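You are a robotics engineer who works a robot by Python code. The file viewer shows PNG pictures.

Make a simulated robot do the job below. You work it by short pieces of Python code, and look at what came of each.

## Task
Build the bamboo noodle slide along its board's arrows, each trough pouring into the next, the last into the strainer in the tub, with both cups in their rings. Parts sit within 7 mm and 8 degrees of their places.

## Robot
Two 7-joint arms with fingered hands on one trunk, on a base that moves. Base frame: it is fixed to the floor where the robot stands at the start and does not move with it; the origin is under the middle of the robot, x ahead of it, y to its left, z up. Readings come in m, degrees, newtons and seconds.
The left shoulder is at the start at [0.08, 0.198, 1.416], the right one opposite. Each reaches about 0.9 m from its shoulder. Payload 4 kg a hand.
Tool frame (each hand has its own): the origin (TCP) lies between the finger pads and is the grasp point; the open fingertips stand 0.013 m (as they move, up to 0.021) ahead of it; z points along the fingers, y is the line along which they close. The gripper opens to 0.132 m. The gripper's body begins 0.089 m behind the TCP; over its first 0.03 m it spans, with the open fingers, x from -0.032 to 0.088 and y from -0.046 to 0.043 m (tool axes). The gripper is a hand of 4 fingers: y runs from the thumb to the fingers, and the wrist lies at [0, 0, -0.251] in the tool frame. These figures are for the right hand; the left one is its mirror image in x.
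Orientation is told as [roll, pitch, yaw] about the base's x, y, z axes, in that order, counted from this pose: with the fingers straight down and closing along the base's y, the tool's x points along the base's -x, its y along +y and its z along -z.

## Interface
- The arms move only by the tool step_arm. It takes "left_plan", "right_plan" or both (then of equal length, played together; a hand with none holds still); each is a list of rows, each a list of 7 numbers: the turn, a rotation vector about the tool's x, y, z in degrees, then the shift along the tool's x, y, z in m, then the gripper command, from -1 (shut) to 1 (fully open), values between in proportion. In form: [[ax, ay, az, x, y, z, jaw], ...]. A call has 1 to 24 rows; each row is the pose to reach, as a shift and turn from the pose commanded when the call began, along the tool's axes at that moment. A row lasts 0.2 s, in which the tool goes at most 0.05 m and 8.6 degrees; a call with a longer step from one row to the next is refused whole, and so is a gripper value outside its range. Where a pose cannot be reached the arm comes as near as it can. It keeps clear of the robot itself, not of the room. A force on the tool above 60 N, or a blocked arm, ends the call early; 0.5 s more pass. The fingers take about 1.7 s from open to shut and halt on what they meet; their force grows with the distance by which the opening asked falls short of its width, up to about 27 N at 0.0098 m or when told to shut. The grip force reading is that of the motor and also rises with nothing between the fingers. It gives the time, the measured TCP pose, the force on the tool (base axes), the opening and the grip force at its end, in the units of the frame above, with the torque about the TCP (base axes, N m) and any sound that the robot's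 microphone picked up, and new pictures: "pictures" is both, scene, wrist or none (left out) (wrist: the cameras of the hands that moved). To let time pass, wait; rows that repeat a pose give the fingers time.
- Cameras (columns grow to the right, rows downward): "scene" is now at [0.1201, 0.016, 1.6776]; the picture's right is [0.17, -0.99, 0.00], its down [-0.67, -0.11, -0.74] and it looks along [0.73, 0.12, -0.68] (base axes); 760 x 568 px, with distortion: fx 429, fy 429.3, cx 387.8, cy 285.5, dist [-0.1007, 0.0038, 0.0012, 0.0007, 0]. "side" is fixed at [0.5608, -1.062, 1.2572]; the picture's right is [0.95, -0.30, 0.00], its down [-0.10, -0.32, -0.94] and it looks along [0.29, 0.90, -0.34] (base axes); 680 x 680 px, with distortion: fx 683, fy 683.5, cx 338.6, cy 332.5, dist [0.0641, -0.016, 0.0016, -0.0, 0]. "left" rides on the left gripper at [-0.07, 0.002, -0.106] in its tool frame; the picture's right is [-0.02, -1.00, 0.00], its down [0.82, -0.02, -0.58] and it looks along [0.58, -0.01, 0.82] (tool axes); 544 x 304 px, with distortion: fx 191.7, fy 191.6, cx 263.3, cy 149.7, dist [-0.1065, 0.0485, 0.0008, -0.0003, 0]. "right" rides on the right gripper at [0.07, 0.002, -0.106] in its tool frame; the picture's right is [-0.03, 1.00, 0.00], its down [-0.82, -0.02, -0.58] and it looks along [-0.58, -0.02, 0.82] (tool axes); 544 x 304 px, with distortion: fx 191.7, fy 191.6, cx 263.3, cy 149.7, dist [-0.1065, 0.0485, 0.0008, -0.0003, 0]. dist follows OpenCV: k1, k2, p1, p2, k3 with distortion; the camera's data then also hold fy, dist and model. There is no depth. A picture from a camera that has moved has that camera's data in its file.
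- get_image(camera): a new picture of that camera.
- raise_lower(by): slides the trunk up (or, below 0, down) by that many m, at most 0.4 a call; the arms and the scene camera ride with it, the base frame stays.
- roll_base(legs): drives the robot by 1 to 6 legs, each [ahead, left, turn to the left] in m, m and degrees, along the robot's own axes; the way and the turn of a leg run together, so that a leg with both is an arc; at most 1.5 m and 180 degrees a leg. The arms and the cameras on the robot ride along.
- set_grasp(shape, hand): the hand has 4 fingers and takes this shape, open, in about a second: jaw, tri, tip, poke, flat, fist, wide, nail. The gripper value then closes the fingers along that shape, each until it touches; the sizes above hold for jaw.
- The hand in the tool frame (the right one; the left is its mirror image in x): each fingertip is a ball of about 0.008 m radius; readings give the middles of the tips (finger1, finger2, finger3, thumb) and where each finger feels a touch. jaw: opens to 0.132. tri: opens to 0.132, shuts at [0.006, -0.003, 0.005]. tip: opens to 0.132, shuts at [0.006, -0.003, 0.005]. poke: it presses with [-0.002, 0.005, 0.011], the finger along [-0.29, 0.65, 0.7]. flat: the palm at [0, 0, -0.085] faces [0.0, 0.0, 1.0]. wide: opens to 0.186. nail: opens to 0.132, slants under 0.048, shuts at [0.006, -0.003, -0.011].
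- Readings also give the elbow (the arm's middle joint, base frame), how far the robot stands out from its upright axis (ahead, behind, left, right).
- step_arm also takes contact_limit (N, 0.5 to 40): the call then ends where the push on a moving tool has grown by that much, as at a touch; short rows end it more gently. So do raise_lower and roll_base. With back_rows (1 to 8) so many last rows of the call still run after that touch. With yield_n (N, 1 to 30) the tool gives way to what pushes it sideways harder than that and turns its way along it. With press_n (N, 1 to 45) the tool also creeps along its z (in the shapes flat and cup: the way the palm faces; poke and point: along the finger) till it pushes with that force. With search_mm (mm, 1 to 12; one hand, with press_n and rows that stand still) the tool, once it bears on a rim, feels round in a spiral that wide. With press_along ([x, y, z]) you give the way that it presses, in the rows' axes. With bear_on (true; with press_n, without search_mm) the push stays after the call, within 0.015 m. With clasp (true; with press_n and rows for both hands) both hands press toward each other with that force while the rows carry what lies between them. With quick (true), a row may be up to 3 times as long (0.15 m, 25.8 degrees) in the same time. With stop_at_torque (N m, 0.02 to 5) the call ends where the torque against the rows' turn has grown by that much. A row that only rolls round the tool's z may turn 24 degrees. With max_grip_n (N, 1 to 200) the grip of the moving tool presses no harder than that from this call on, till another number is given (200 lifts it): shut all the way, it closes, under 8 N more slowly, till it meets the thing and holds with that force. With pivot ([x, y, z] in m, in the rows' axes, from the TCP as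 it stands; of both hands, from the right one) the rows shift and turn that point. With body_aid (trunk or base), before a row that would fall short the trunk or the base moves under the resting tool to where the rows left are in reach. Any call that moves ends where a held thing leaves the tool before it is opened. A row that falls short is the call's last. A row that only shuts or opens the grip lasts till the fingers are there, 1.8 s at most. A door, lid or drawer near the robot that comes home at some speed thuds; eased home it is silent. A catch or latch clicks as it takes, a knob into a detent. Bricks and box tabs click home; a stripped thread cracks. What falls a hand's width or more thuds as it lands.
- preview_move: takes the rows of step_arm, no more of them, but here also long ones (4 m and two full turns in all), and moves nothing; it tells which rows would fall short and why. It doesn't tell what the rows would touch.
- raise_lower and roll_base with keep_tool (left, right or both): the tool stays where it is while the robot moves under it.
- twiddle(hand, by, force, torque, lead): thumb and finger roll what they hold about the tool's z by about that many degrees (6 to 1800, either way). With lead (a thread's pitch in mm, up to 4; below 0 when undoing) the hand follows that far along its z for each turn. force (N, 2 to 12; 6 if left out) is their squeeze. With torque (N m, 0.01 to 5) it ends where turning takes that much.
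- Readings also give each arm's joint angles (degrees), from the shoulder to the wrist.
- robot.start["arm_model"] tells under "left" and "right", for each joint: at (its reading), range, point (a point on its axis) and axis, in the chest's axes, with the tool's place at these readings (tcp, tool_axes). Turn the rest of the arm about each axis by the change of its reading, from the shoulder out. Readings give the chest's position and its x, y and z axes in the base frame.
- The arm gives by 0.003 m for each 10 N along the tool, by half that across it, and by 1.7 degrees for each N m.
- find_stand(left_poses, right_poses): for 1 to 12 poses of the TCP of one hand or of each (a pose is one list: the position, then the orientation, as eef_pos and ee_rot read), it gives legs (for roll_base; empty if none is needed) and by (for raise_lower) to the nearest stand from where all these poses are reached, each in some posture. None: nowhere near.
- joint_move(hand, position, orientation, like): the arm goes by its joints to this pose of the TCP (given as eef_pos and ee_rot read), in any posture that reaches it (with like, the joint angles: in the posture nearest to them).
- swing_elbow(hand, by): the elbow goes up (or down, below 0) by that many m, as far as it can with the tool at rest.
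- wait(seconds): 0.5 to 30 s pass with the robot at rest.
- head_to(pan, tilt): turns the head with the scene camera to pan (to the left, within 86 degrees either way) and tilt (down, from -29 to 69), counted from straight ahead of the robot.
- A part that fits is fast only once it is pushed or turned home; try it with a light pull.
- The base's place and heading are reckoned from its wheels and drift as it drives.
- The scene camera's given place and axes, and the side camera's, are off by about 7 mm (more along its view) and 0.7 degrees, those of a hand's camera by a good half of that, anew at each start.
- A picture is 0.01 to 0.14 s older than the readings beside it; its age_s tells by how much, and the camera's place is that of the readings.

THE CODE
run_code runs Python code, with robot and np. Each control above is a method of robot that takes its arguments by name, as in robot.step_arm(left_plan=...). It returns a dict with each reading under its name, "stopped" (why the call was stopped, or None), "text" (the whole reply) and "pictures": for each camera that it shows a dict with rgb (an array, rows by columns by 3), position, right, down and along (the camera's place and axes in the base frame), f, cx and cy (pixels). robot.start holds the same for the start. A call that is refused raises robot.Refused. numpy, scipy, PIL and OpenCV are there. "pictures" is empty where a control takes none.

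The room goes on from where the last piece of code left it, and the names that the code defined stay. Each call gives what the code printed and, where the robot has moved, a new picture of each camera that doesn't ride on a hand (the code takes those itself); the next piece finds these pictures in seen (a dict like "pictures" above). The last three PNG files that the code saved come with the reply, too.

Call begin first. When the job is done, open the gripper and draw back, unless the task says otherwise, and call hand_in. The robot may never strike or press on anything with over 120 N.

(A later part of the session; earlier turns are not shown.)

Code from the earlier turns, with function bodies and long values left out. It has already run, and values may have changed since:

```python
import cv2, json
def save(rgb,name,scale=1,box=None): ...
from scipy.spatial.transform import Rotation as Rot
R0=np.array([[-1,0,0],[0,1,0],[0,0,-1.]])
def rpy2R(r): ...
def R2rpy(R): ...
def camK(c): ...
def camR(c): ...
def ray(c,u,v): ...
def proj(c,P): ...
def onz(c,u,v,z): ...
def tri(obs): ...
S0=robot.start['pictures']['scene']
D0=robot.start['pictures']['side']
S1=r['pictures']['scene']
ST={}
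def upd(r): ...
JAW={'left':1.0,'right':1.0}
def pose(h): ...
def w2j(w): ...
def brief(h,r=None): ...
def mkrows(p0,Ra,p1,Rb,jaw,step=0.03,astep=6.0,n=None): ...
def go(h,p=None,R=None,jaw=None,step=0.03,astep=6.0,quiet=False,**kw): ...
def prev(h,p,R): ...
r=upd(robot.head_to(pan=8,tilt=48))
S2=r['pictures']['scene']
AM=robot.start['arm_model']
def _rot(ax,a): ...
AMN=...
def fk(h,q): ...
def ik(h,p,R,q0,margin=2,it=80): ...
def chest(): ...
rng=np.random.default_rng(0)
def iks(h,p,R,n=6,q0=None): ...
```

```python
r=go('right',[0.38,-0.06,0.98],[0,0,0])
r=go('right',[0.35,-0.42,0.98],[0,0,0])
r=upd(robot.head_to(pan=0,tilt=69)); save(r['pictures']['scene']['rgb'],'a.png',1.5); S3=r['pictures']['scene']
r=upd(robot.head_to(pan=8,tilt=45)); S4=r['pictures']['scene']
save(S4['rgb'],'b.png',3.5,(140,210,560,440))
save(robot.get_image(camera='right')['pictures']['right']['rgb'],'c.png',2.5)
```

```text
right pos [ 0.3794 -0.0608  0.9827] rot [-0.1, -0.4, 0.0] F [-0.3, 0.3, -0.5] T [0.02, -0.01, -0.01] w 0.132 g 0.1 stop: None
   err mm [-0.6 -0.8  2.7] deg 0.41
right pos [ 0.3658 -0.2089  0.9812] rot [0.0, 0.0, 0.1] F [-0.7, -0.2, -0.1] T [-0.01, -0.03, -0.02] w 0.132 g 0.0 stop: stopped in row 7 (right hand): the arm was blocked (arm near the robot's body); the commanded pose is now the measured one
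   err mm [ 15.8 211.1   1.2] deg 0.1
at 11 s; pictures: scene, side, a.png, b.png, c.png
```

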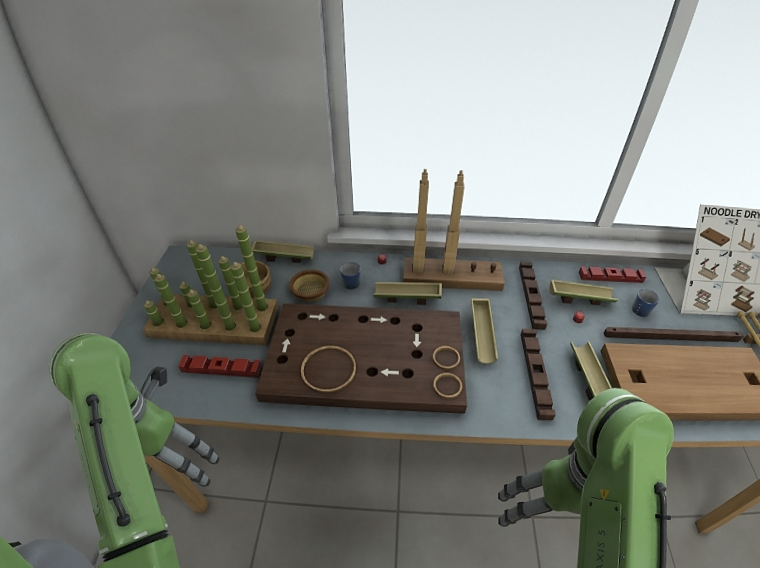

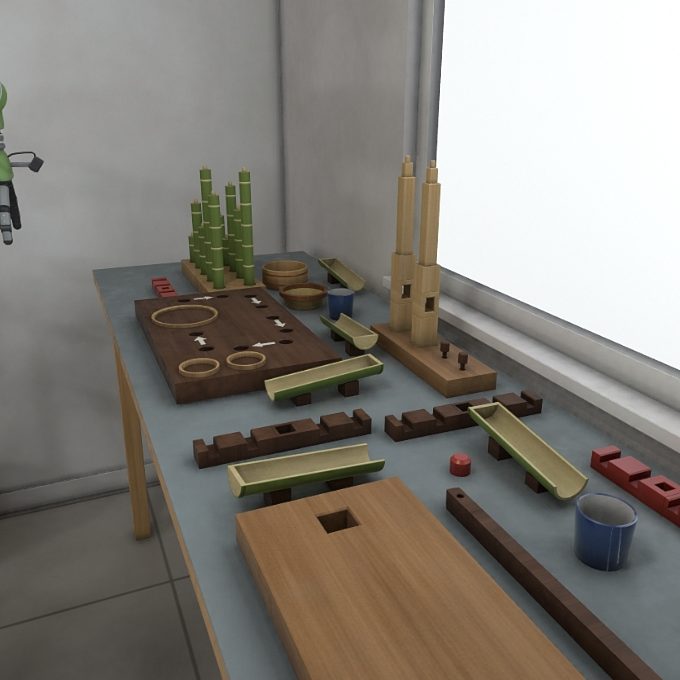

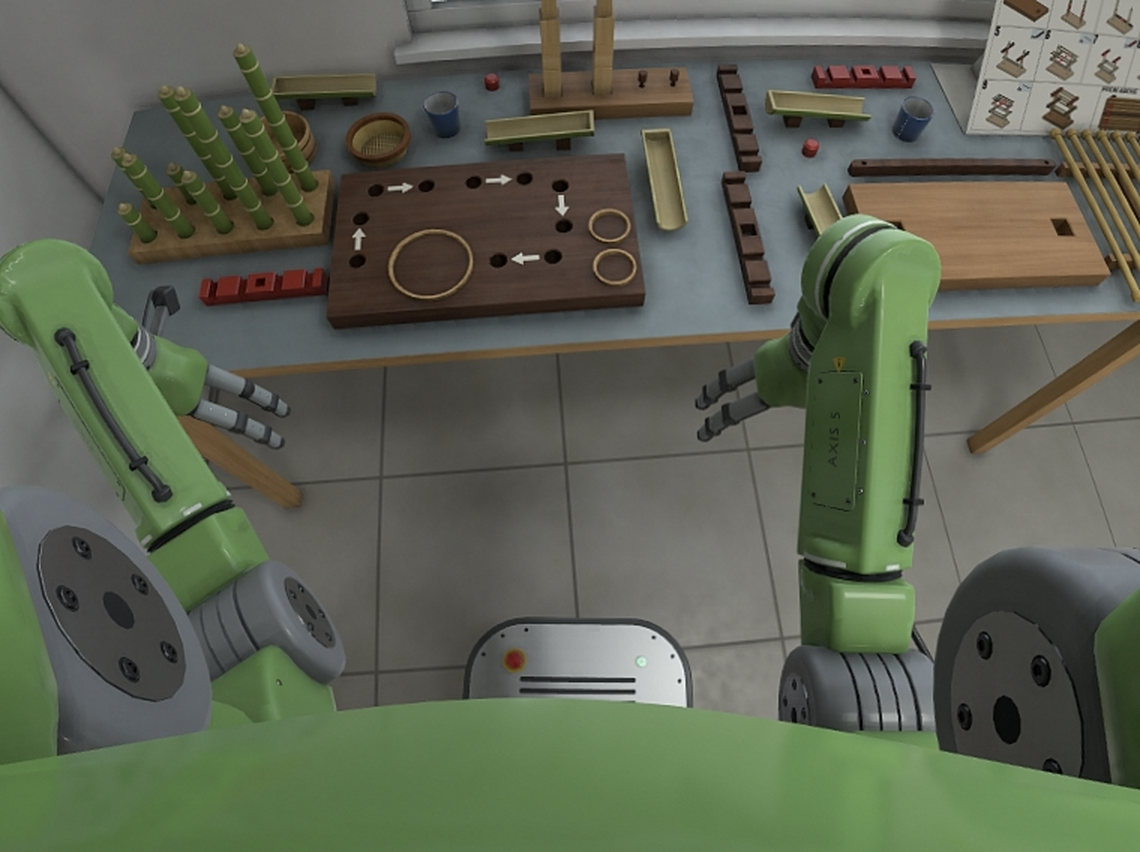

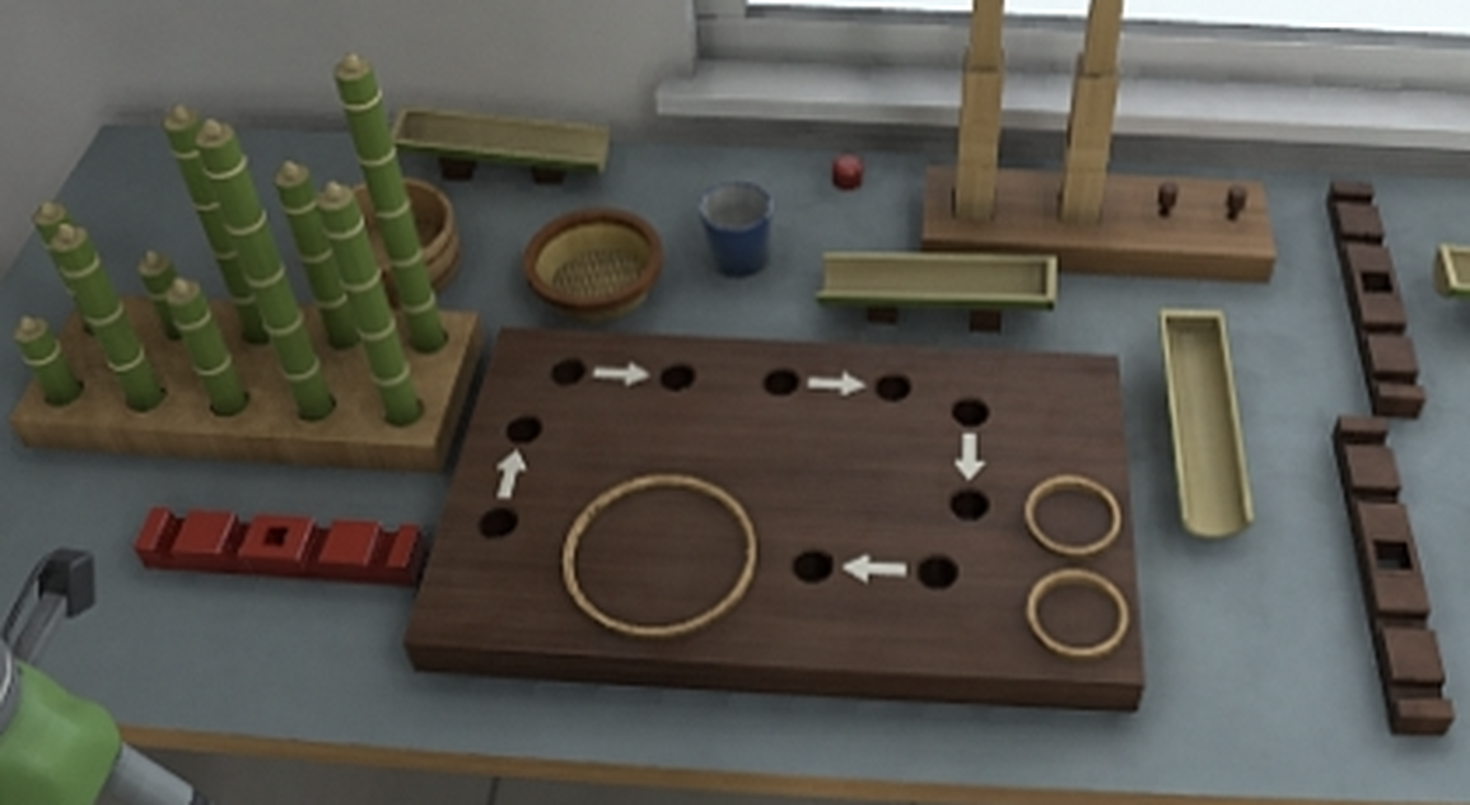

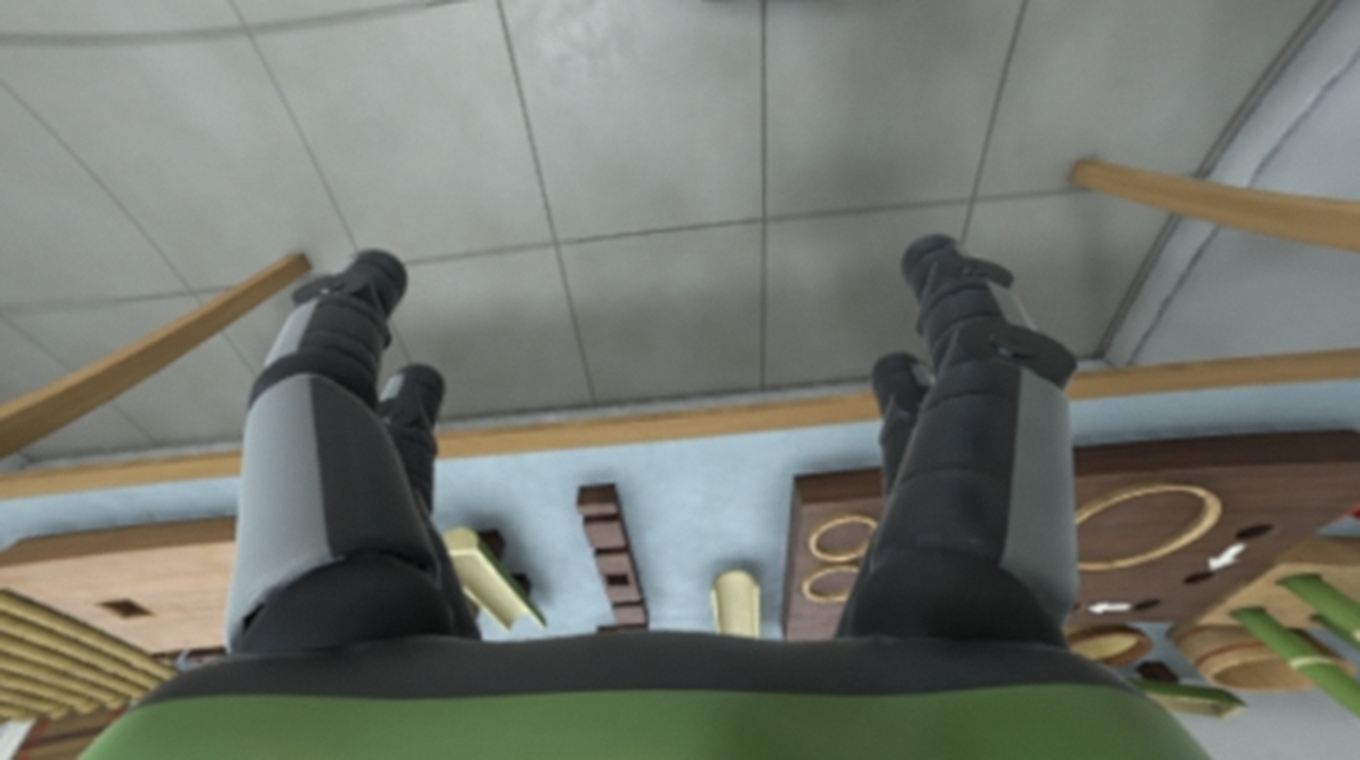

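```python
def Z(c,x,y,box,s): return (c,box[0]+(x+.5)/s-.5,box[1]+(y+.5)/s-.5)
bS=(140,210);bD=(110,140)
hS=[(498,523),(524,429),(569,371),(677,377),(781,382),(893,387),(970,411),(970,505),(937,572),(812,566)]
hD=[(259,562),(394,547),(490,546),(531,582),(570,622),(618,667),(616,706),(459,729),(337,731),(301,679)]
for i in range(10): print('hole',i+1,tri([Z(S4,*hS[i],bS,3.5),Z(D0,*hD[i],bD,3.5)]), onz(*Z(S4,*hS[i],bS,3.5),0.835))
rb={'F1':(60,392),'F2':(145,397),'F3':(228,403),'F4':(316,407),'F5':(404,412),'B1':(95,322),'B2':(175,327),'B3':(258,331),'B4':(344,336),'B5':(429,341)}
rt={'F1':(30,328),'F2':(68,237),'F3':(183,290),'F4':(215,133),'F5':(336,195),'B1':(50,212),'B2':(154,263),'B3':(181,117),'B4':(291,174),'B5':(353,67)}
for k in rb:
    P=onz(*Z(S4,*rb[k],bS,3.5),0.835); o,d=ray(*Z(S4,*rt[k],bS,3.5)); t=(P[:2]-o[:2])@d[:2]/(d[:2]@d[:2]); print(k,P,'top',o+t*d)
for nm,uv,z in [('tubring',(660,553),.84),('cr1',(1072,513),.84),('cr2',(1077,610),.84),('strainer',(594,258),.845),('cupA',(736,205),.86),('tub',(395,215),.85),('trA closed',(402,128),.85),('trA open',(607,145),.84),('trB closed',(1052,278),.85),('trB open',(822,277),.84),('trC closed',(1192,314),.85),('trC open',(1217,520),.84),('table far left',(103,127),.8),('table front',(200,735),.8),('table front',(1400,795),.8),('sill',(657,95),.9),('board FL',(405,646),.835),('board FR',(1143,686),.835),('board BR',(1118,356),.835),('board BL',(499,329),.835)]:
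    print(nm,onz(*Z(S4,*uv,bS,3.5),z))
print('tall wood',tri([(S4,424.5,171),(D0,407.5,156)]),tri([(S4,460.5,172),(D0,433,160.5)]))
print('cupB',tri([(S4,646,296),(D0,606,509)]))
print('base front',onz(S3,580/1.5,620/1.5,0.25),onz(S3,465/1.5,690/1.5,0.25),onz(S3,692/1.5,690/1.5,0.25))
print('legs',onz(S3,292/1.5,503/1.5,0),onz(S3,975/1.5,448/1.5,0))
print('floor/wall left',onz(S4,115,530,0), onz(S0,105,545,0))
```

```text
hole 1 (array([0.6635, 0.3391, 0.8364]), [0.0086, 0.0086]) [0.6542 0.3368 0.835 ]
hole 2 (array([0.7444, 0.3457, 0.836 ]), [0.009, 0.009]) [0.7338 0.3431 0.835 ]
hole 3 (array([0.8005, 0.3287, 0.8364]), [0.0087, 0.0087]) [0.7904 0.3265 0.835 ]
hole 4 (array([0.8086, 0.2498, 0.8353]), [0.0099, 0.0099]) [0.796  0.2475 0.835 ]
hole 5 (array([0.8151, 0.1745, 0.8342]), [0.0096, 0.0096]) [0.802  0.1726 0.835 ]
hole 6 (array([0.8225, 0.0938, 0.8338]), [0.0099, 0.0099]) [0.8086 0.0925 0.835 ]
hole 7 (array([0.8078, 0.0369, 0.834 ]), [0.0098, 0.0098]) [0.7942 0.0361 0.835 ]
hole 8 (array([0.7269, 0.0296, 0.8339]), [0.01, 0.01]) [0.7137 0.0285 0.835 ]
hole 9 (array([0.6702, 0.0459, 0.8341]), [0.0096, 0.0096]) [0.6583 0.0445 0.835 ]
hole 10 (array([0.6627, 0.1267, 0.8346]), [0.0092, 0.0092]) [0.6515 0.1248 0.835 ]
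F1 [0.7153 0.6958 0.835 ] top [0.7182 0.6933 0.9015]
F2 [0.7207 0.6287 0.835 ] top [0.7228 0.6266 0.9947]
F3 [0.7248 0.5641 0.835 ] top [0.7276 0.561  0.9495]
F4 [0.731  0.4981 0.835 ] top [0.7337 0.4947 1.0881]
F5 [0.736 0.433 0.835] top [0.7379 0.4303 1.0419]
B1 [0.7847 0.7042 0.835 ] top [0.7898 0.6992 0.9459]
B2 [0.7891 0.6382 0.835 ] top [0.793  0.634  0.9002]
B3 [0.7946 0.5718 0.835 ] top [0.7988 0.5666 1.0398]
B4 [0.7993 0.5041 0.835 ] top [0.8012 0.5014 0.995 ]
B5 [0.8038 0.4384 0.835 ] top [0.8058 0.435  1.088 ]
tubring [0.6439 0.2231 0.84  ]
cr1 [ 0.7128 -0.039   0.84  ]
cr2 [ 0.6389 -0.0457  0.84  ]
strainer [0.896  0.3355 0.845 ]
cupA [0.9541 0.2351 0.86  ]
tub [0.9161 0.5042 0.85  ]
trA closed [1.0197 0.5375 0.85  ]
trA open [1.0327 0.3628 0.84  ]
trB closed [ 0.9187 -0.0135  0.85  ]
trB open [0.9052 0.1596 0.84  ]
trC closed [ 0.896 -0.118  0.85 ]
trC open [ 0.72   -0.1345  0.84  ]
table far left [1.0416 0.8508 0.8   ]
table front [0.4916 0.4896 0.8   ]
table front [ 0.5589 -0.2502  0.8   ]
sill [1.0309 0.3133 0.9   ]
board FL [0.5555 0.3665 0.835 ]
board FR [ 0.5937 -0.0886  0.835 ]
board BR [ 0.8606 -0.0662  0.835 ]
board BL [0.8229 0.3901 0.835 ]
tall wood (array([1.0353, 0.0518, 1.1388]), [0.0108, 0.0108]) (array([ 1.0432, -0.0336,  1.139 ]), [0.0106, 0.0106])
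cupB (array([ 0.9909, -0.5754,  0.8477]), [0.012, 0.012])
base front [0.1972 0.0037 0.25  ] [0.0578 0.2351 0.25  ] [ 0.0582 -0.2215  0.25  ]
legs [0.5071 0.7671 0.    ] [ 0.6607 -1.094   0.    ]
floor/wall left [0.3589 1.0594 0.    ] [0.3501 1.1149 0.    ]
at 11 s; pictures: none, as the robot has not moved
```

```python
r=upd(robot.roll_base(legs=[[0.10,0.17,0],[0,0,4.9]]))
print(r['text'])
r=upd(robot.head_to(pan=10,tilt=52)); S5=r['pictures']['scene']
def Rside(yaw,pitch=-90): return Rot.from_euler('z',yaw,degrees=True).as_matrix()@rpy2R([0,pitch,0])
print(prev('left',[0.50,0.42,1.02],Rside(5)))
print(prev('left',[0.58,0.42,1.08],Rside(5)))
```

```text
t: 13.1
left_eef_pos: [0.4149, 0.5964, 0.9885]
left_ee_rot: [0.1, 0.0, 5.0]
left_ft_force: [0.2, -0.3, 0.2]
left_ft_torque: [0.03, -0.02, 0.0]
left_width: 0.1319
left_grip_force: 0.1
left_shape: jaw
left_fingertips: [[-0.0184, 0.0736, 0.006], [0.0176, 0.0744, 0.0051], [0.0178, -0.0735, 0.0051], [-0.0175, -0.0744, 0.0051]]
left_joint angles: [36.5, -34.9, 75.2, 72.5, 60.2, -148.2, 113.7]
left_elbow: [0.1952, 0.397, 1.1548]
right_eef_pos: [0.4821, -0.0066, 0.981]
right_ee_rot: [0.2, 0.1, 5.0]
right_ft_force: [-0.1, -0.3, 0.5]
right_ft_torque: [0.02, 0.03, 0.01]
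right_width: 0.132
right_grip_force: 0.1
right_shape: jaw
right_fingertips: [[0.0184, 0.0741, 0.0055], [-0.0181, 0.0741, 0.0055], [-0.0182, -0.0742, 0.0049], [0.0183, -0.0746, 0.0053]]
right_joint angles: [2.4, -43.3, 70.0, 87.5, 116.8, 151.8, 24.2]
right_elbow: [0.1885, -0.0194, 1.1405]
trunk travel left (down, up): [-0.806, 0.034]
robot x, y, heading: [0.1022, 0.1727, 4.9]
stands out: [0.445, 0.275, 0.48, 0.292]
chest position: [0.101, 0.1692, 1.3965]
chest axes: [[0.9963, 0.086, -0.0004], [-0.086, 0.9963, 0.0006], [0.0005, -0.0006, 1.0]]
head pan, tilt: [8.0, 45.0]
stops so far: 1
left hand would fall short: row 3, 4, 5, 6 (row 3: the arm would meet the robot's body; short by 0.016 m and 7.0 degrees; the last pose is in reach with the trunk moved by -0.6 m; with body_aid the robot looks for a place from which the rows are in reach)
left fingertips at the last pose, as now bent (base frame): [[0.497, 0.493, 1.038], [0.497, 0.493, 1.002], [0.509, 0.346, 1.002], [0.509, 0.346, 1.038]]
left hand would fall short: row 4, 5, 6 (row 4: the arm would meet the robot's body; short by 0.021 m and 7.0 degrees; another posture of the arm reaches the last pose; with body_aid the robot looks for a place from which the rows are in reach)
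left fingertips at the last pose, as now bent (base frame): [[0.576, 0.493, 1.098], [0.577, 0.493, 1.062], [0.589, 0.346, 1.062], [0.589, 0.346, 1.098]]
at 14 s; pictures: scene, side
```

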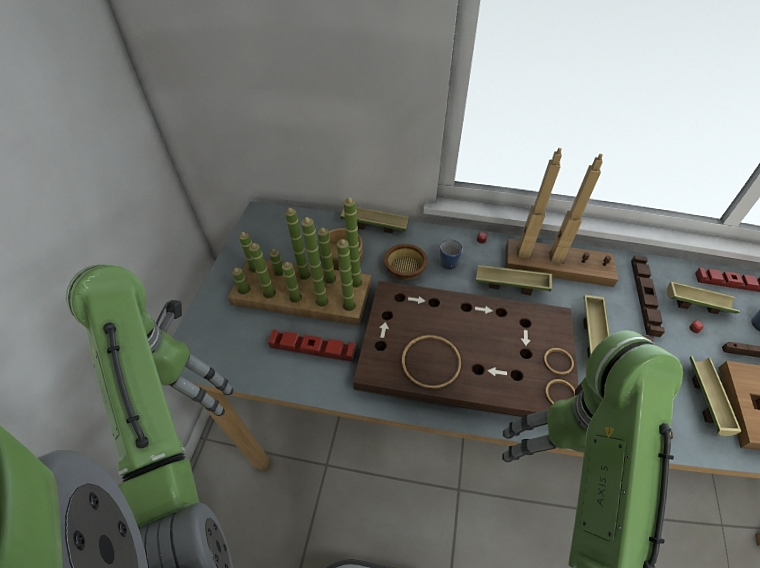

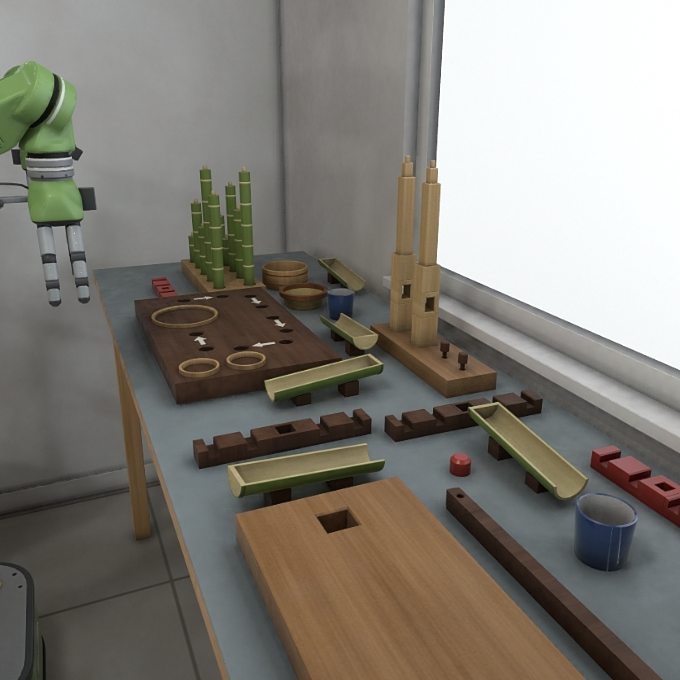

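```python
r=upd(robot.roll_base(legs=[[-0.11,0,0]]))
print(ST['robot x, y, heading'],ST['chest position']); brief('left')
def prevpath(h,wps,n=4,start=None):
    p0,Ra=pose(h); rows=[]; pc,Rc=p0,Ra
    for p,R in wps:
        R=rpy2R(R) if np.ndim(R)==1 else R; p=np.array(p,float)
        rv=Rot.from_matrix(Rc.T@R).as_rotvec()
        for i in range(1,n+1):
            pi=pc+(p-pc)*i/n; Ri=Rc@Rot.from_rotvec(rv*i/n).as_matrix()
            rows.append(list(map(float,np.r_[np.degrees(Rot.from_matrix(Ra.T@Ri).as_rotvec()),Ra.T@(pi-p0),JAW[h]])))
        pc,Rc=p,R
    r=robot.preview_move(**{h+'_plan':rows})
    return '\n'.join(l for l in r['text'].split('\n') if 'fingertips' not in l)
print(prevpath('left',[([0.50,0.52,1.05],Rside(5,-45)),([0.62,0.45,1.08],Rside(5))]))
print(prevpath('left',[([0.50,0.52,1.05],Rside(5,-45)),([0.62,0.45,1.08],Rside(5)),([0.62,0.43,0.95],Rside(5)),([0.73,0.43,0.95],Rside(5))]))
```

```text
[-0.0104, 0.1622, 4.8] [-0.011, 0.1618, 1.3963]
left pos [0.3036 0.5874 0.9867] rot [0.1, 0.0, 4.8] F [-0.3, -0.1, 0.3] T [0.0, -0.02, 0.02] w 0.1319 g 0.1 stop: None
every row is in reach
left hand would fall short: row 12, 13, 14, 15, 16 (row 12: joint 5 at its end (1 is at the shoulder); short by 0.016 m and 0.0 degrees; another posture of the arm reaches the last pose; with body_aid the robot looks for a place from which the rows are in reach)
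at 16 s; pictures: scene, side
```

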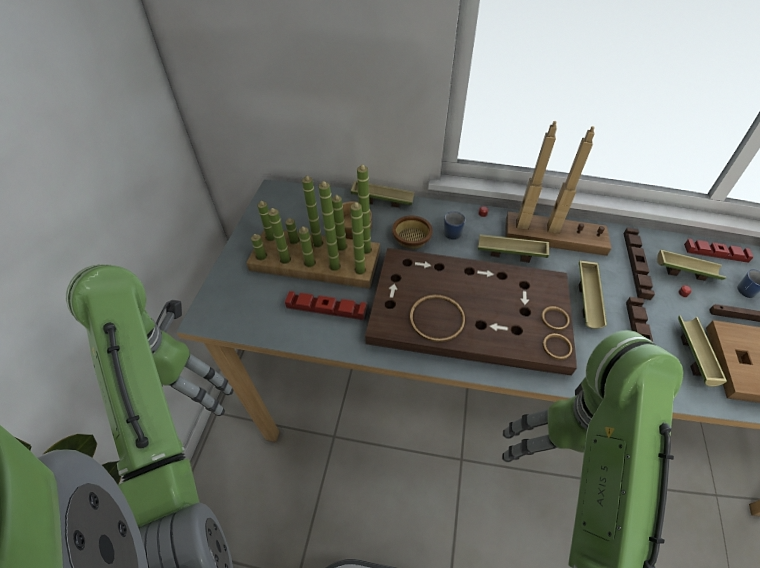

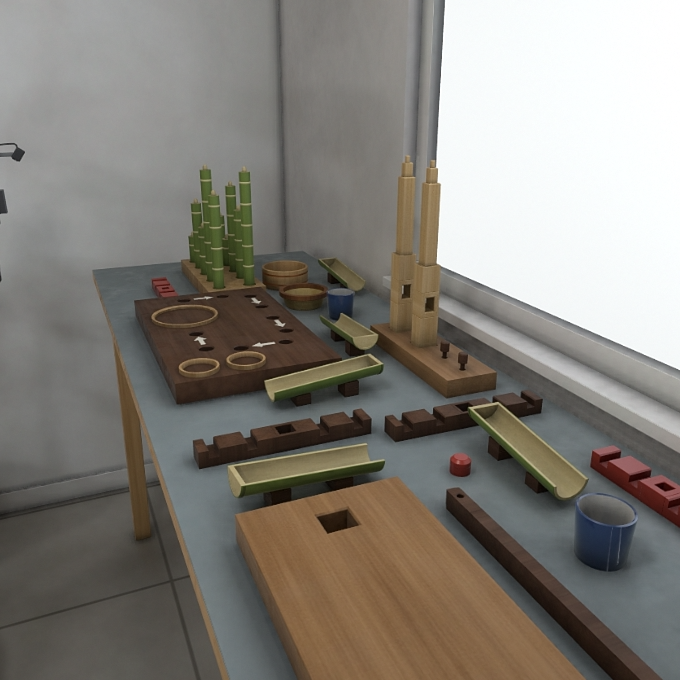

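```python
def toC(p,R,dz=0):
    c,Rc=chest(); return Rc.T@(np.array(p)-c-[0,0,dz]),Rc.T@R
def allik(h,p,R,dz=0,n=25):
    pc,Rc=toC(p,R,dz); out=[]; m=AMN[h]
    for k in range(n):
        q=rng.uniform(m['rng'][:,0],m['rng'][:,1]); q[0]*=0.3; q[1:4]=[-20,60,60]
        q,ok=ik(h,pc,Rc,q,it=60)
        if ok: out.append(q)
    best={}
    for q in out:
        k=(np.sign(q[5]),np.sign(q[4]) if abs(q[4])>100 else 0); mg=np.min(np.minimum(q-m['rng'][:,0],m['rng'][:,1]-q)[4:])
        if k not in best or mg>best[k][0]: best[k]=(mg,q)
    return [np.round(v[1]).astype(int).tolist() for k,v in sorted(best.items())]
for nm,p,yaw,dz in [('F5',[.736,.433,.95],5,-.1),('B1',[.785,.704,.92],15,-.2),('B1',[.785,.704,.92],5,-.25),('h1',[.654,.337,.95],5,-.1),('h7',[.794,.036,.92],-15,-.2),('h7',[.794,.036,.92],-25,-.2),('h10',[.65,.125,.92],-10,-.1),('h6',[.81,.09,.95],-20,-.2),('up',[.62,.43,1.15],5,-.1)]:
    print(nm,allik('left',p,Rside(yaw),dz))
r=upd(robot.head_to(pan=80,tilt=55)); S6=r['pictures']['scene']; save(S6['rgb'],'a.png',1.3)
r=upd(robot.head_to(pan=10,tilt=48))
```

```text
F5 [[1, 17, -1, 74, 79, -1, 11], [1, 14, 7, 69, 111, -1, -20], [1, 22, -11, 79, -118, 1, -152], [1, -2, 64, 8, -9, 22, 87]]
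B1 [[24, 51, -13, 48, 111, -17, -13], [24, 42, 26, 5, -48, 25, 123]]
B1 [[28, 50, -5, 47, 94, -33, 13], [28, 43, 14, 32, 100, -33, 6], [28, 43, 31, 5, -80, 35, 149]]
h1 [[-13, -27, 69, 36, -126, -20, -133], [-13, 7, -10, 97, -66, -16, 164], [-13, -28, 75, 29, 38, 22, 43], [-13, -4, 13, 85, 101, 15, -19]]
h7 [[-33, 43, 10, 30, -117, -17, -143], [-33, 43, 24, 6, 32, 24, 48]]
h7 [[-28, 50, -12, 48, 157, -5, -65], [-28, 41, 28, 5, -11, 19, 91]]
h10 [[-34, -9, 52, 32, -119, -28, -134], [-34, 22, -22, 87, -93, -22, -165], [-34, -9, 63, 17, 37, 32, 40]]
h6 [[-25, 34, 18, 37, 34, 0, 56], [-25, 34, 19, 37, 106, 0, -16], [-25, 35, 18, 37, -131, 0, -139], [-25, 33, 39, 9, -4, 11, 89]]
up [[3, -48, 93, 62, 15, -21, 86]]
at 20 s; pictures: scene, side, a.png
```

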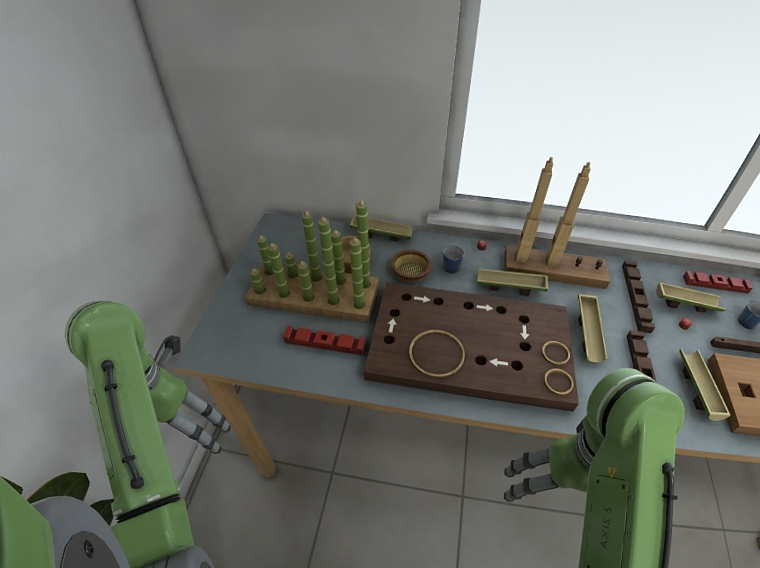

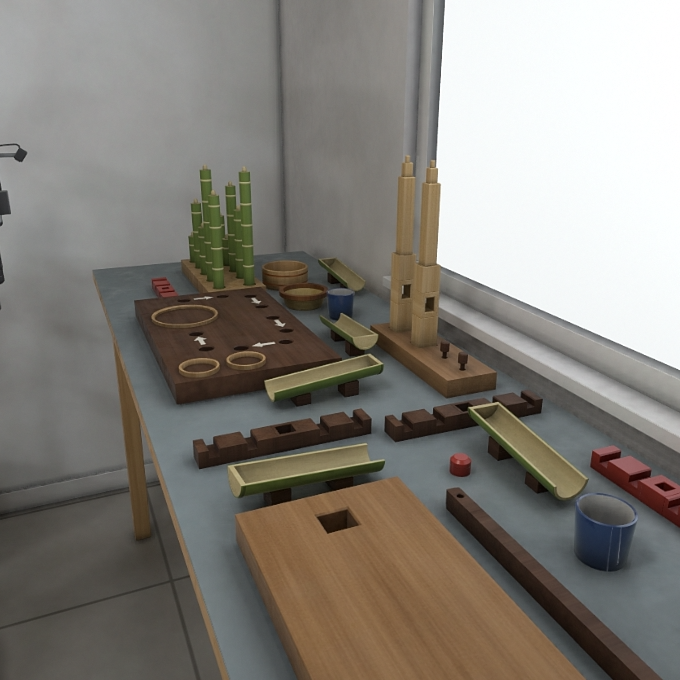

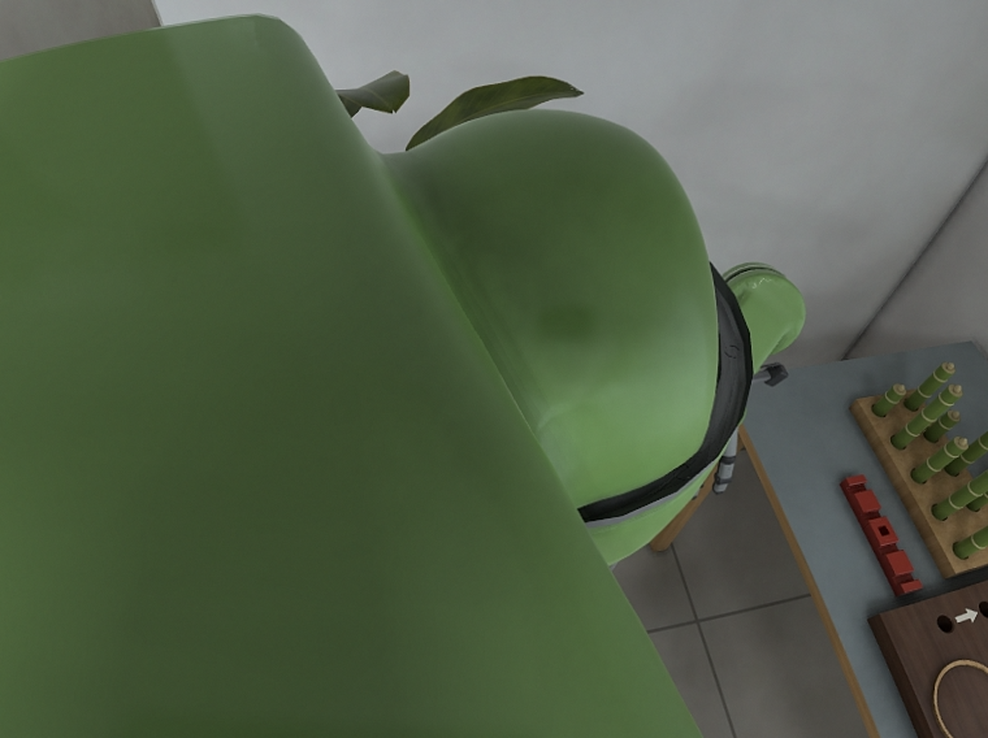

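```python
def grip(h,w=None,j=None,n=1,**kw):
    JAW[h]=w2j(w) if j is None else j
    return upd(robot.step_arm(**{h+'_plan':[[0,0,0,0,0,0,JAW[h]]]*n},**kw))
def img(cam): return robot.get_image(camera=cam)['pictures'][cam]
ims=[]
for sh in ['tri','tip','nail','jaw']:
    upd(robot.set_grasp(shape=sh,hand='left')); JAW['left']=1
    print(sh,'open',ST['left_width'],ST['left_fingertips'])
    for w in [0.05,0.022]:
        grip('left',w); print('  ',w,ST['left_width'],ST['left_fingertips'])
    ims.append(img('left')['rgb'])
save(np.vstack([np.hstack(ims[:2]),np.hstack(ims[2:])]),'a.png',1.5)
```

```text
tri open 0.1319 [[-0.0184, 0.0736, 0.006], [0.0176, 0.0744, 0.0051], [0.0178, -0.0735, 0.0051], [-0.0175, -0.0744, 0.0051]]
   0.05 0.0505 [[-0.0184, 0.0328, 0.0049], [0.0178, 0.0324, 0.0048], [0.0176, -0.0325, 0.005], [-0.0178, -0.0337, 0.0045]]
   0.022 0.0215 [[-0.0189, 0.0182, 0.0054], [0.0178, 0.0181, 0.0051], [0.0184, -0.0179, 0.0052], [-0.0176, -0.0192, 0.0056]]
tip open 0.1227 [[-0.0182, 0.0725, 0.0061], [0.0181, 0.0729, 0.0056], [0.0176, -0.073, 0.0057], [-0.018, -0.073, 0.0056]]
   0.05 0.0487 [[-0.018, 0.0329, 0.0048], [0.0183, 0.0324, 0.0046], [0.0186, -0.033, 0.0045], [-0.0174, -0.0326, 0.005]]
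   0.022 0.0228 [[-0.0172, 0.0184, 0.0051], [0.0182, 0.0184, 0.0054], [0.0174, -0.018, 0.0053], [-0.0175, -0.0191, 0.0044]]
nail open 0.122 [[-0.0181, 0.072, 0.006], [0.0178, 0.0715, 0.0064], [0.0182, -0.0723, 0.0061], [-0.0181, -0.073, 0.0066]]
   0.05 0.0497 [[-0.0178, 0.0328, -0.0104], [0.0178, 0.0323, -0.009], [0.0182, -0.0324, -0.0095], [-0.0184, -0.0327, -0.0076]]
   0.022 0.0221 [[-0.0174, 0.0185, -0.0106], [0.0182, 0.0196, -0.0113], [0.0181, -0.0188, -0.0105], [-0.0186, -0.0188, -0.0099]]
jaw open 0.1255 [[-0.018, 0.0729, 0.0045], [0.0177, 0.0733, 0.0043], [0.0179, -0.0726, 0.0059], [-0.0176, -0.0716, 0.0061]]
   0.05 0.0483 [[-0.018, 0.0326, 0.0051], [0.0185, 0.0317, 0.0043], [0.018, -0.0328, 0.0052], [-0.0183, -0.0329, 0.0062]]
   0.022 0.0205 [[-0.0183, 0.0159, 0.005], [0.0175, 0.0177, 0.0046], [0.0173, -0.0177, 0.0048], [-0.0171, -0.0183, 0.0042]]
at 39 s; pictures: scene, side, a.png
```

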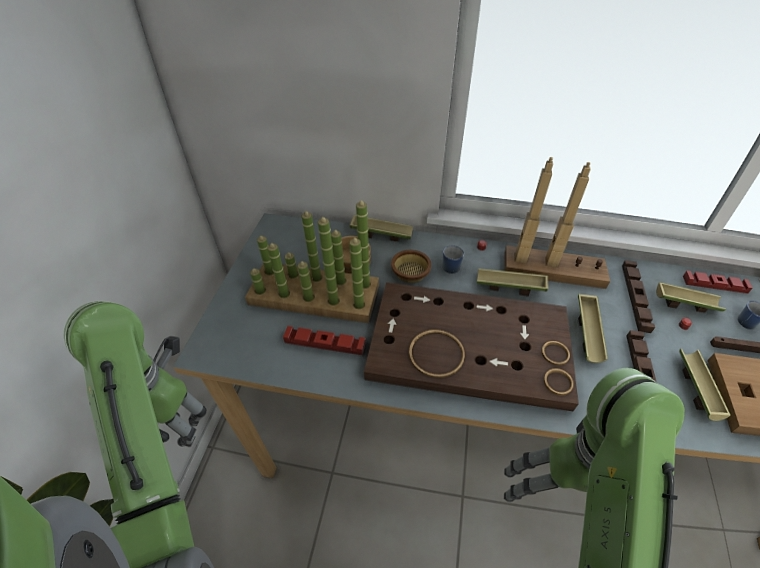

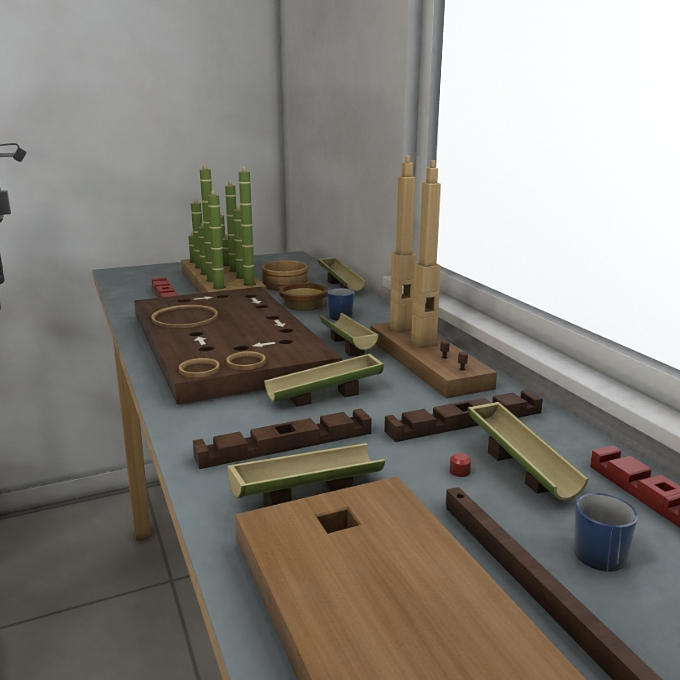

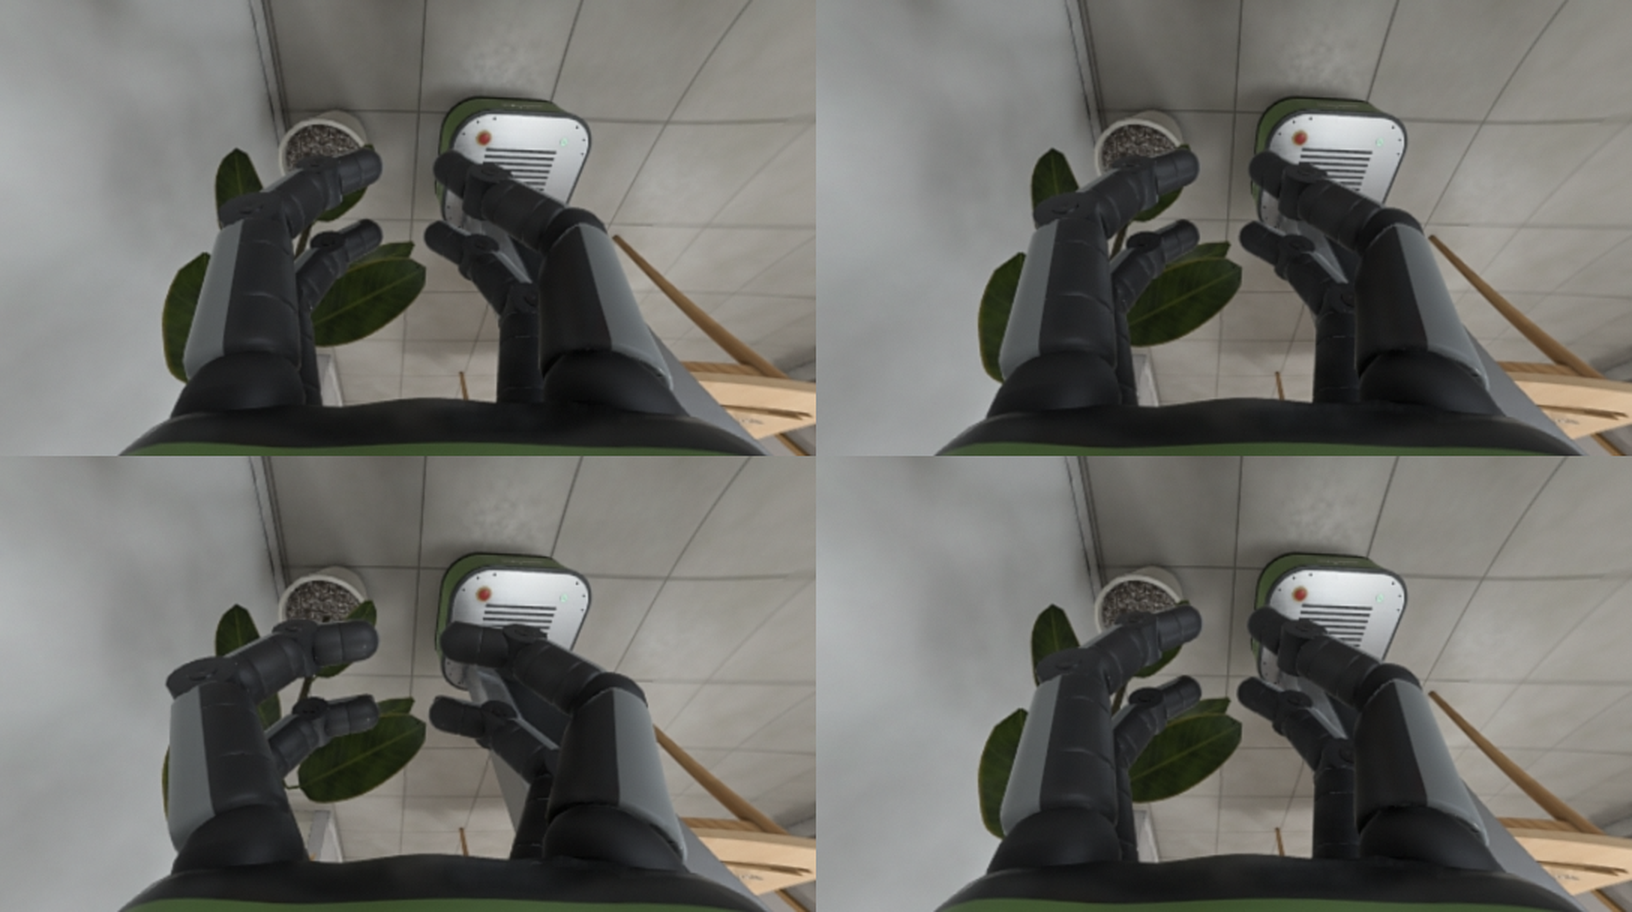

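```python
def cw(p):  # chest-frame point -> base
    c,Rc=chest(); return c+Rc@np.array(p)
grip('left',0.06)
hd=ST['robot x, y, heading'][2]
w1=cw([0.50,-0.30,-0.41]); w2=cw([0.36,-0.55,-0.41])
print(prevpath('right',[(w1,[0,0,hd-10]),(w2,[0,0,hd-45])]))
print(prevpath('left',[([0.50,0.55,1.08],Rside(5,-40)),([0.62,0.50,1.20],Rside(5,-70)),([0.66,0.45,1.26],Rside(5))]))
```

```text
every row is in reach
every row is in reach
at 40 s; pictures: scene, side
```

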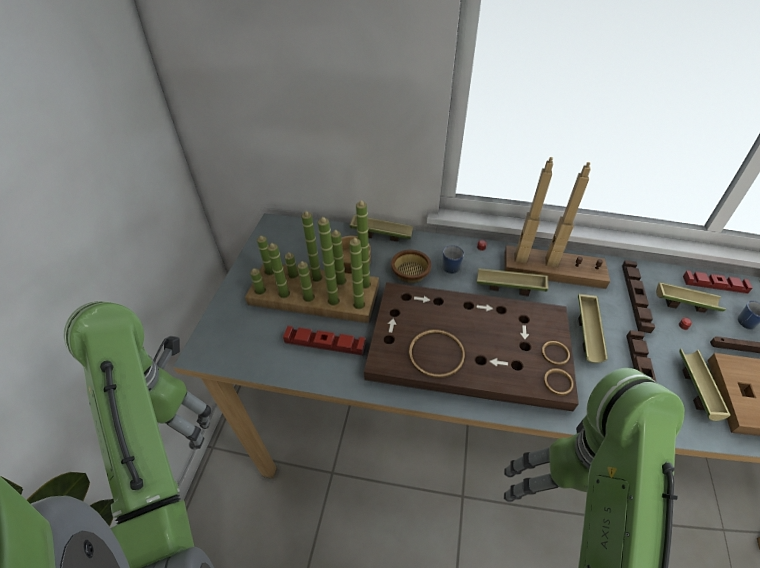

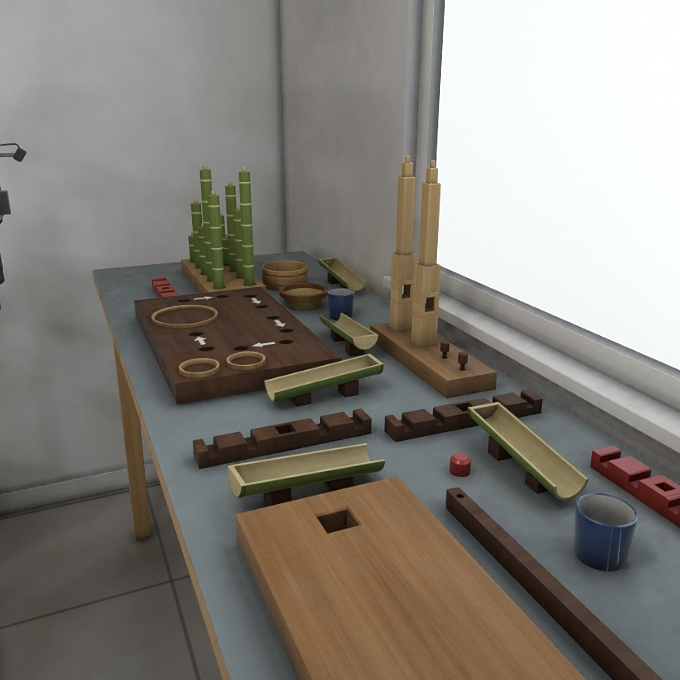

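```python
go('right',w1,[0,0,hd-10]); go('right',w2,[0,0,hd-45])
grip('left',j=1)
go('left',[0.50,0.55,1.08],Rside(5,-40)); go('left',[0.62,0.50,1.20],Rside(5,-70))
def snap(h):
    r=robot.get_image(camera=h); c=r['pictures'][h]
    if h+'_eef_pos' in r: upd(r)
    c=dict(c); c['tool']=pose(h); c['hand']=h; return c
L=[snap('left')]
go('left',[0.66,0.45,1.26],Rside(5))
L.append(snap('left'))
print(ST['left_joint angles'],ST['chest position'])
print(robot.get_image(camera='left').keys())
save(L[0]['rgb'],'a.png',2.5);save(L[1]['rgb'],'b.png',2.5)
```

```text
right pos [ 0.5149 -0.0956  0.9872] rot [0.0, -0.2, -5.3] F [0.2, -0.3, 0.2] T [0.02, -0.01, -0.01] w 0.132 g 0.0 stop: None
   err mm [-0.5 -0.7  1.2] deg 0.22
right pos [ 0.3974 -0.3571  0.9841] rot [0.2, 0.2, -40.2] F [0.2, -0.1, 0.4] T [0.02, 0.02, 0.01] w 0.132 g 0.1 stop: None
   err mm [ 0.3 -1.2 -2.1] deg 0.28
left pos [0.4999 0.5504 1.08  ] rot [-0.1, -40.1, 5.3] F [0.2, 0.6, -0.1] T [0.01, -0.03, -0.05] w 0.1319 g 0.0 stop: None
   err mm [-0.1  0.4  0. ] deg 0.27
left pos [0.6186 0.5002 1.2006] rot [0.0, -69.9, 5.0] F [0.0, -0.3, -0.3] T [0.0, -0.04, -0.04] w 0.1319 g 0.0 stop: None
   err mm [-1.4  0.2  0.6] deg 0.1
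left pos [0.661  0.4508 1.26  ] rot [-147.3, -89.9, 152.0] F [0.5, 0.0, -0.3] T [0.0, 0.0, -0.02] w 0.1319 g 0.1 stop: None
   err mm [1.  0.8 0. ] deg 0.32
[5.6, -12.0, 46.2, 90.6, 20.4, -40.7, 92.5] [-0.0061, 0.1601, 1.3976]
dict_keys(['stopped', 'text', 'taken', 'pictures'])
at 52 s; pictures: scene, side, a.png, b.png
```

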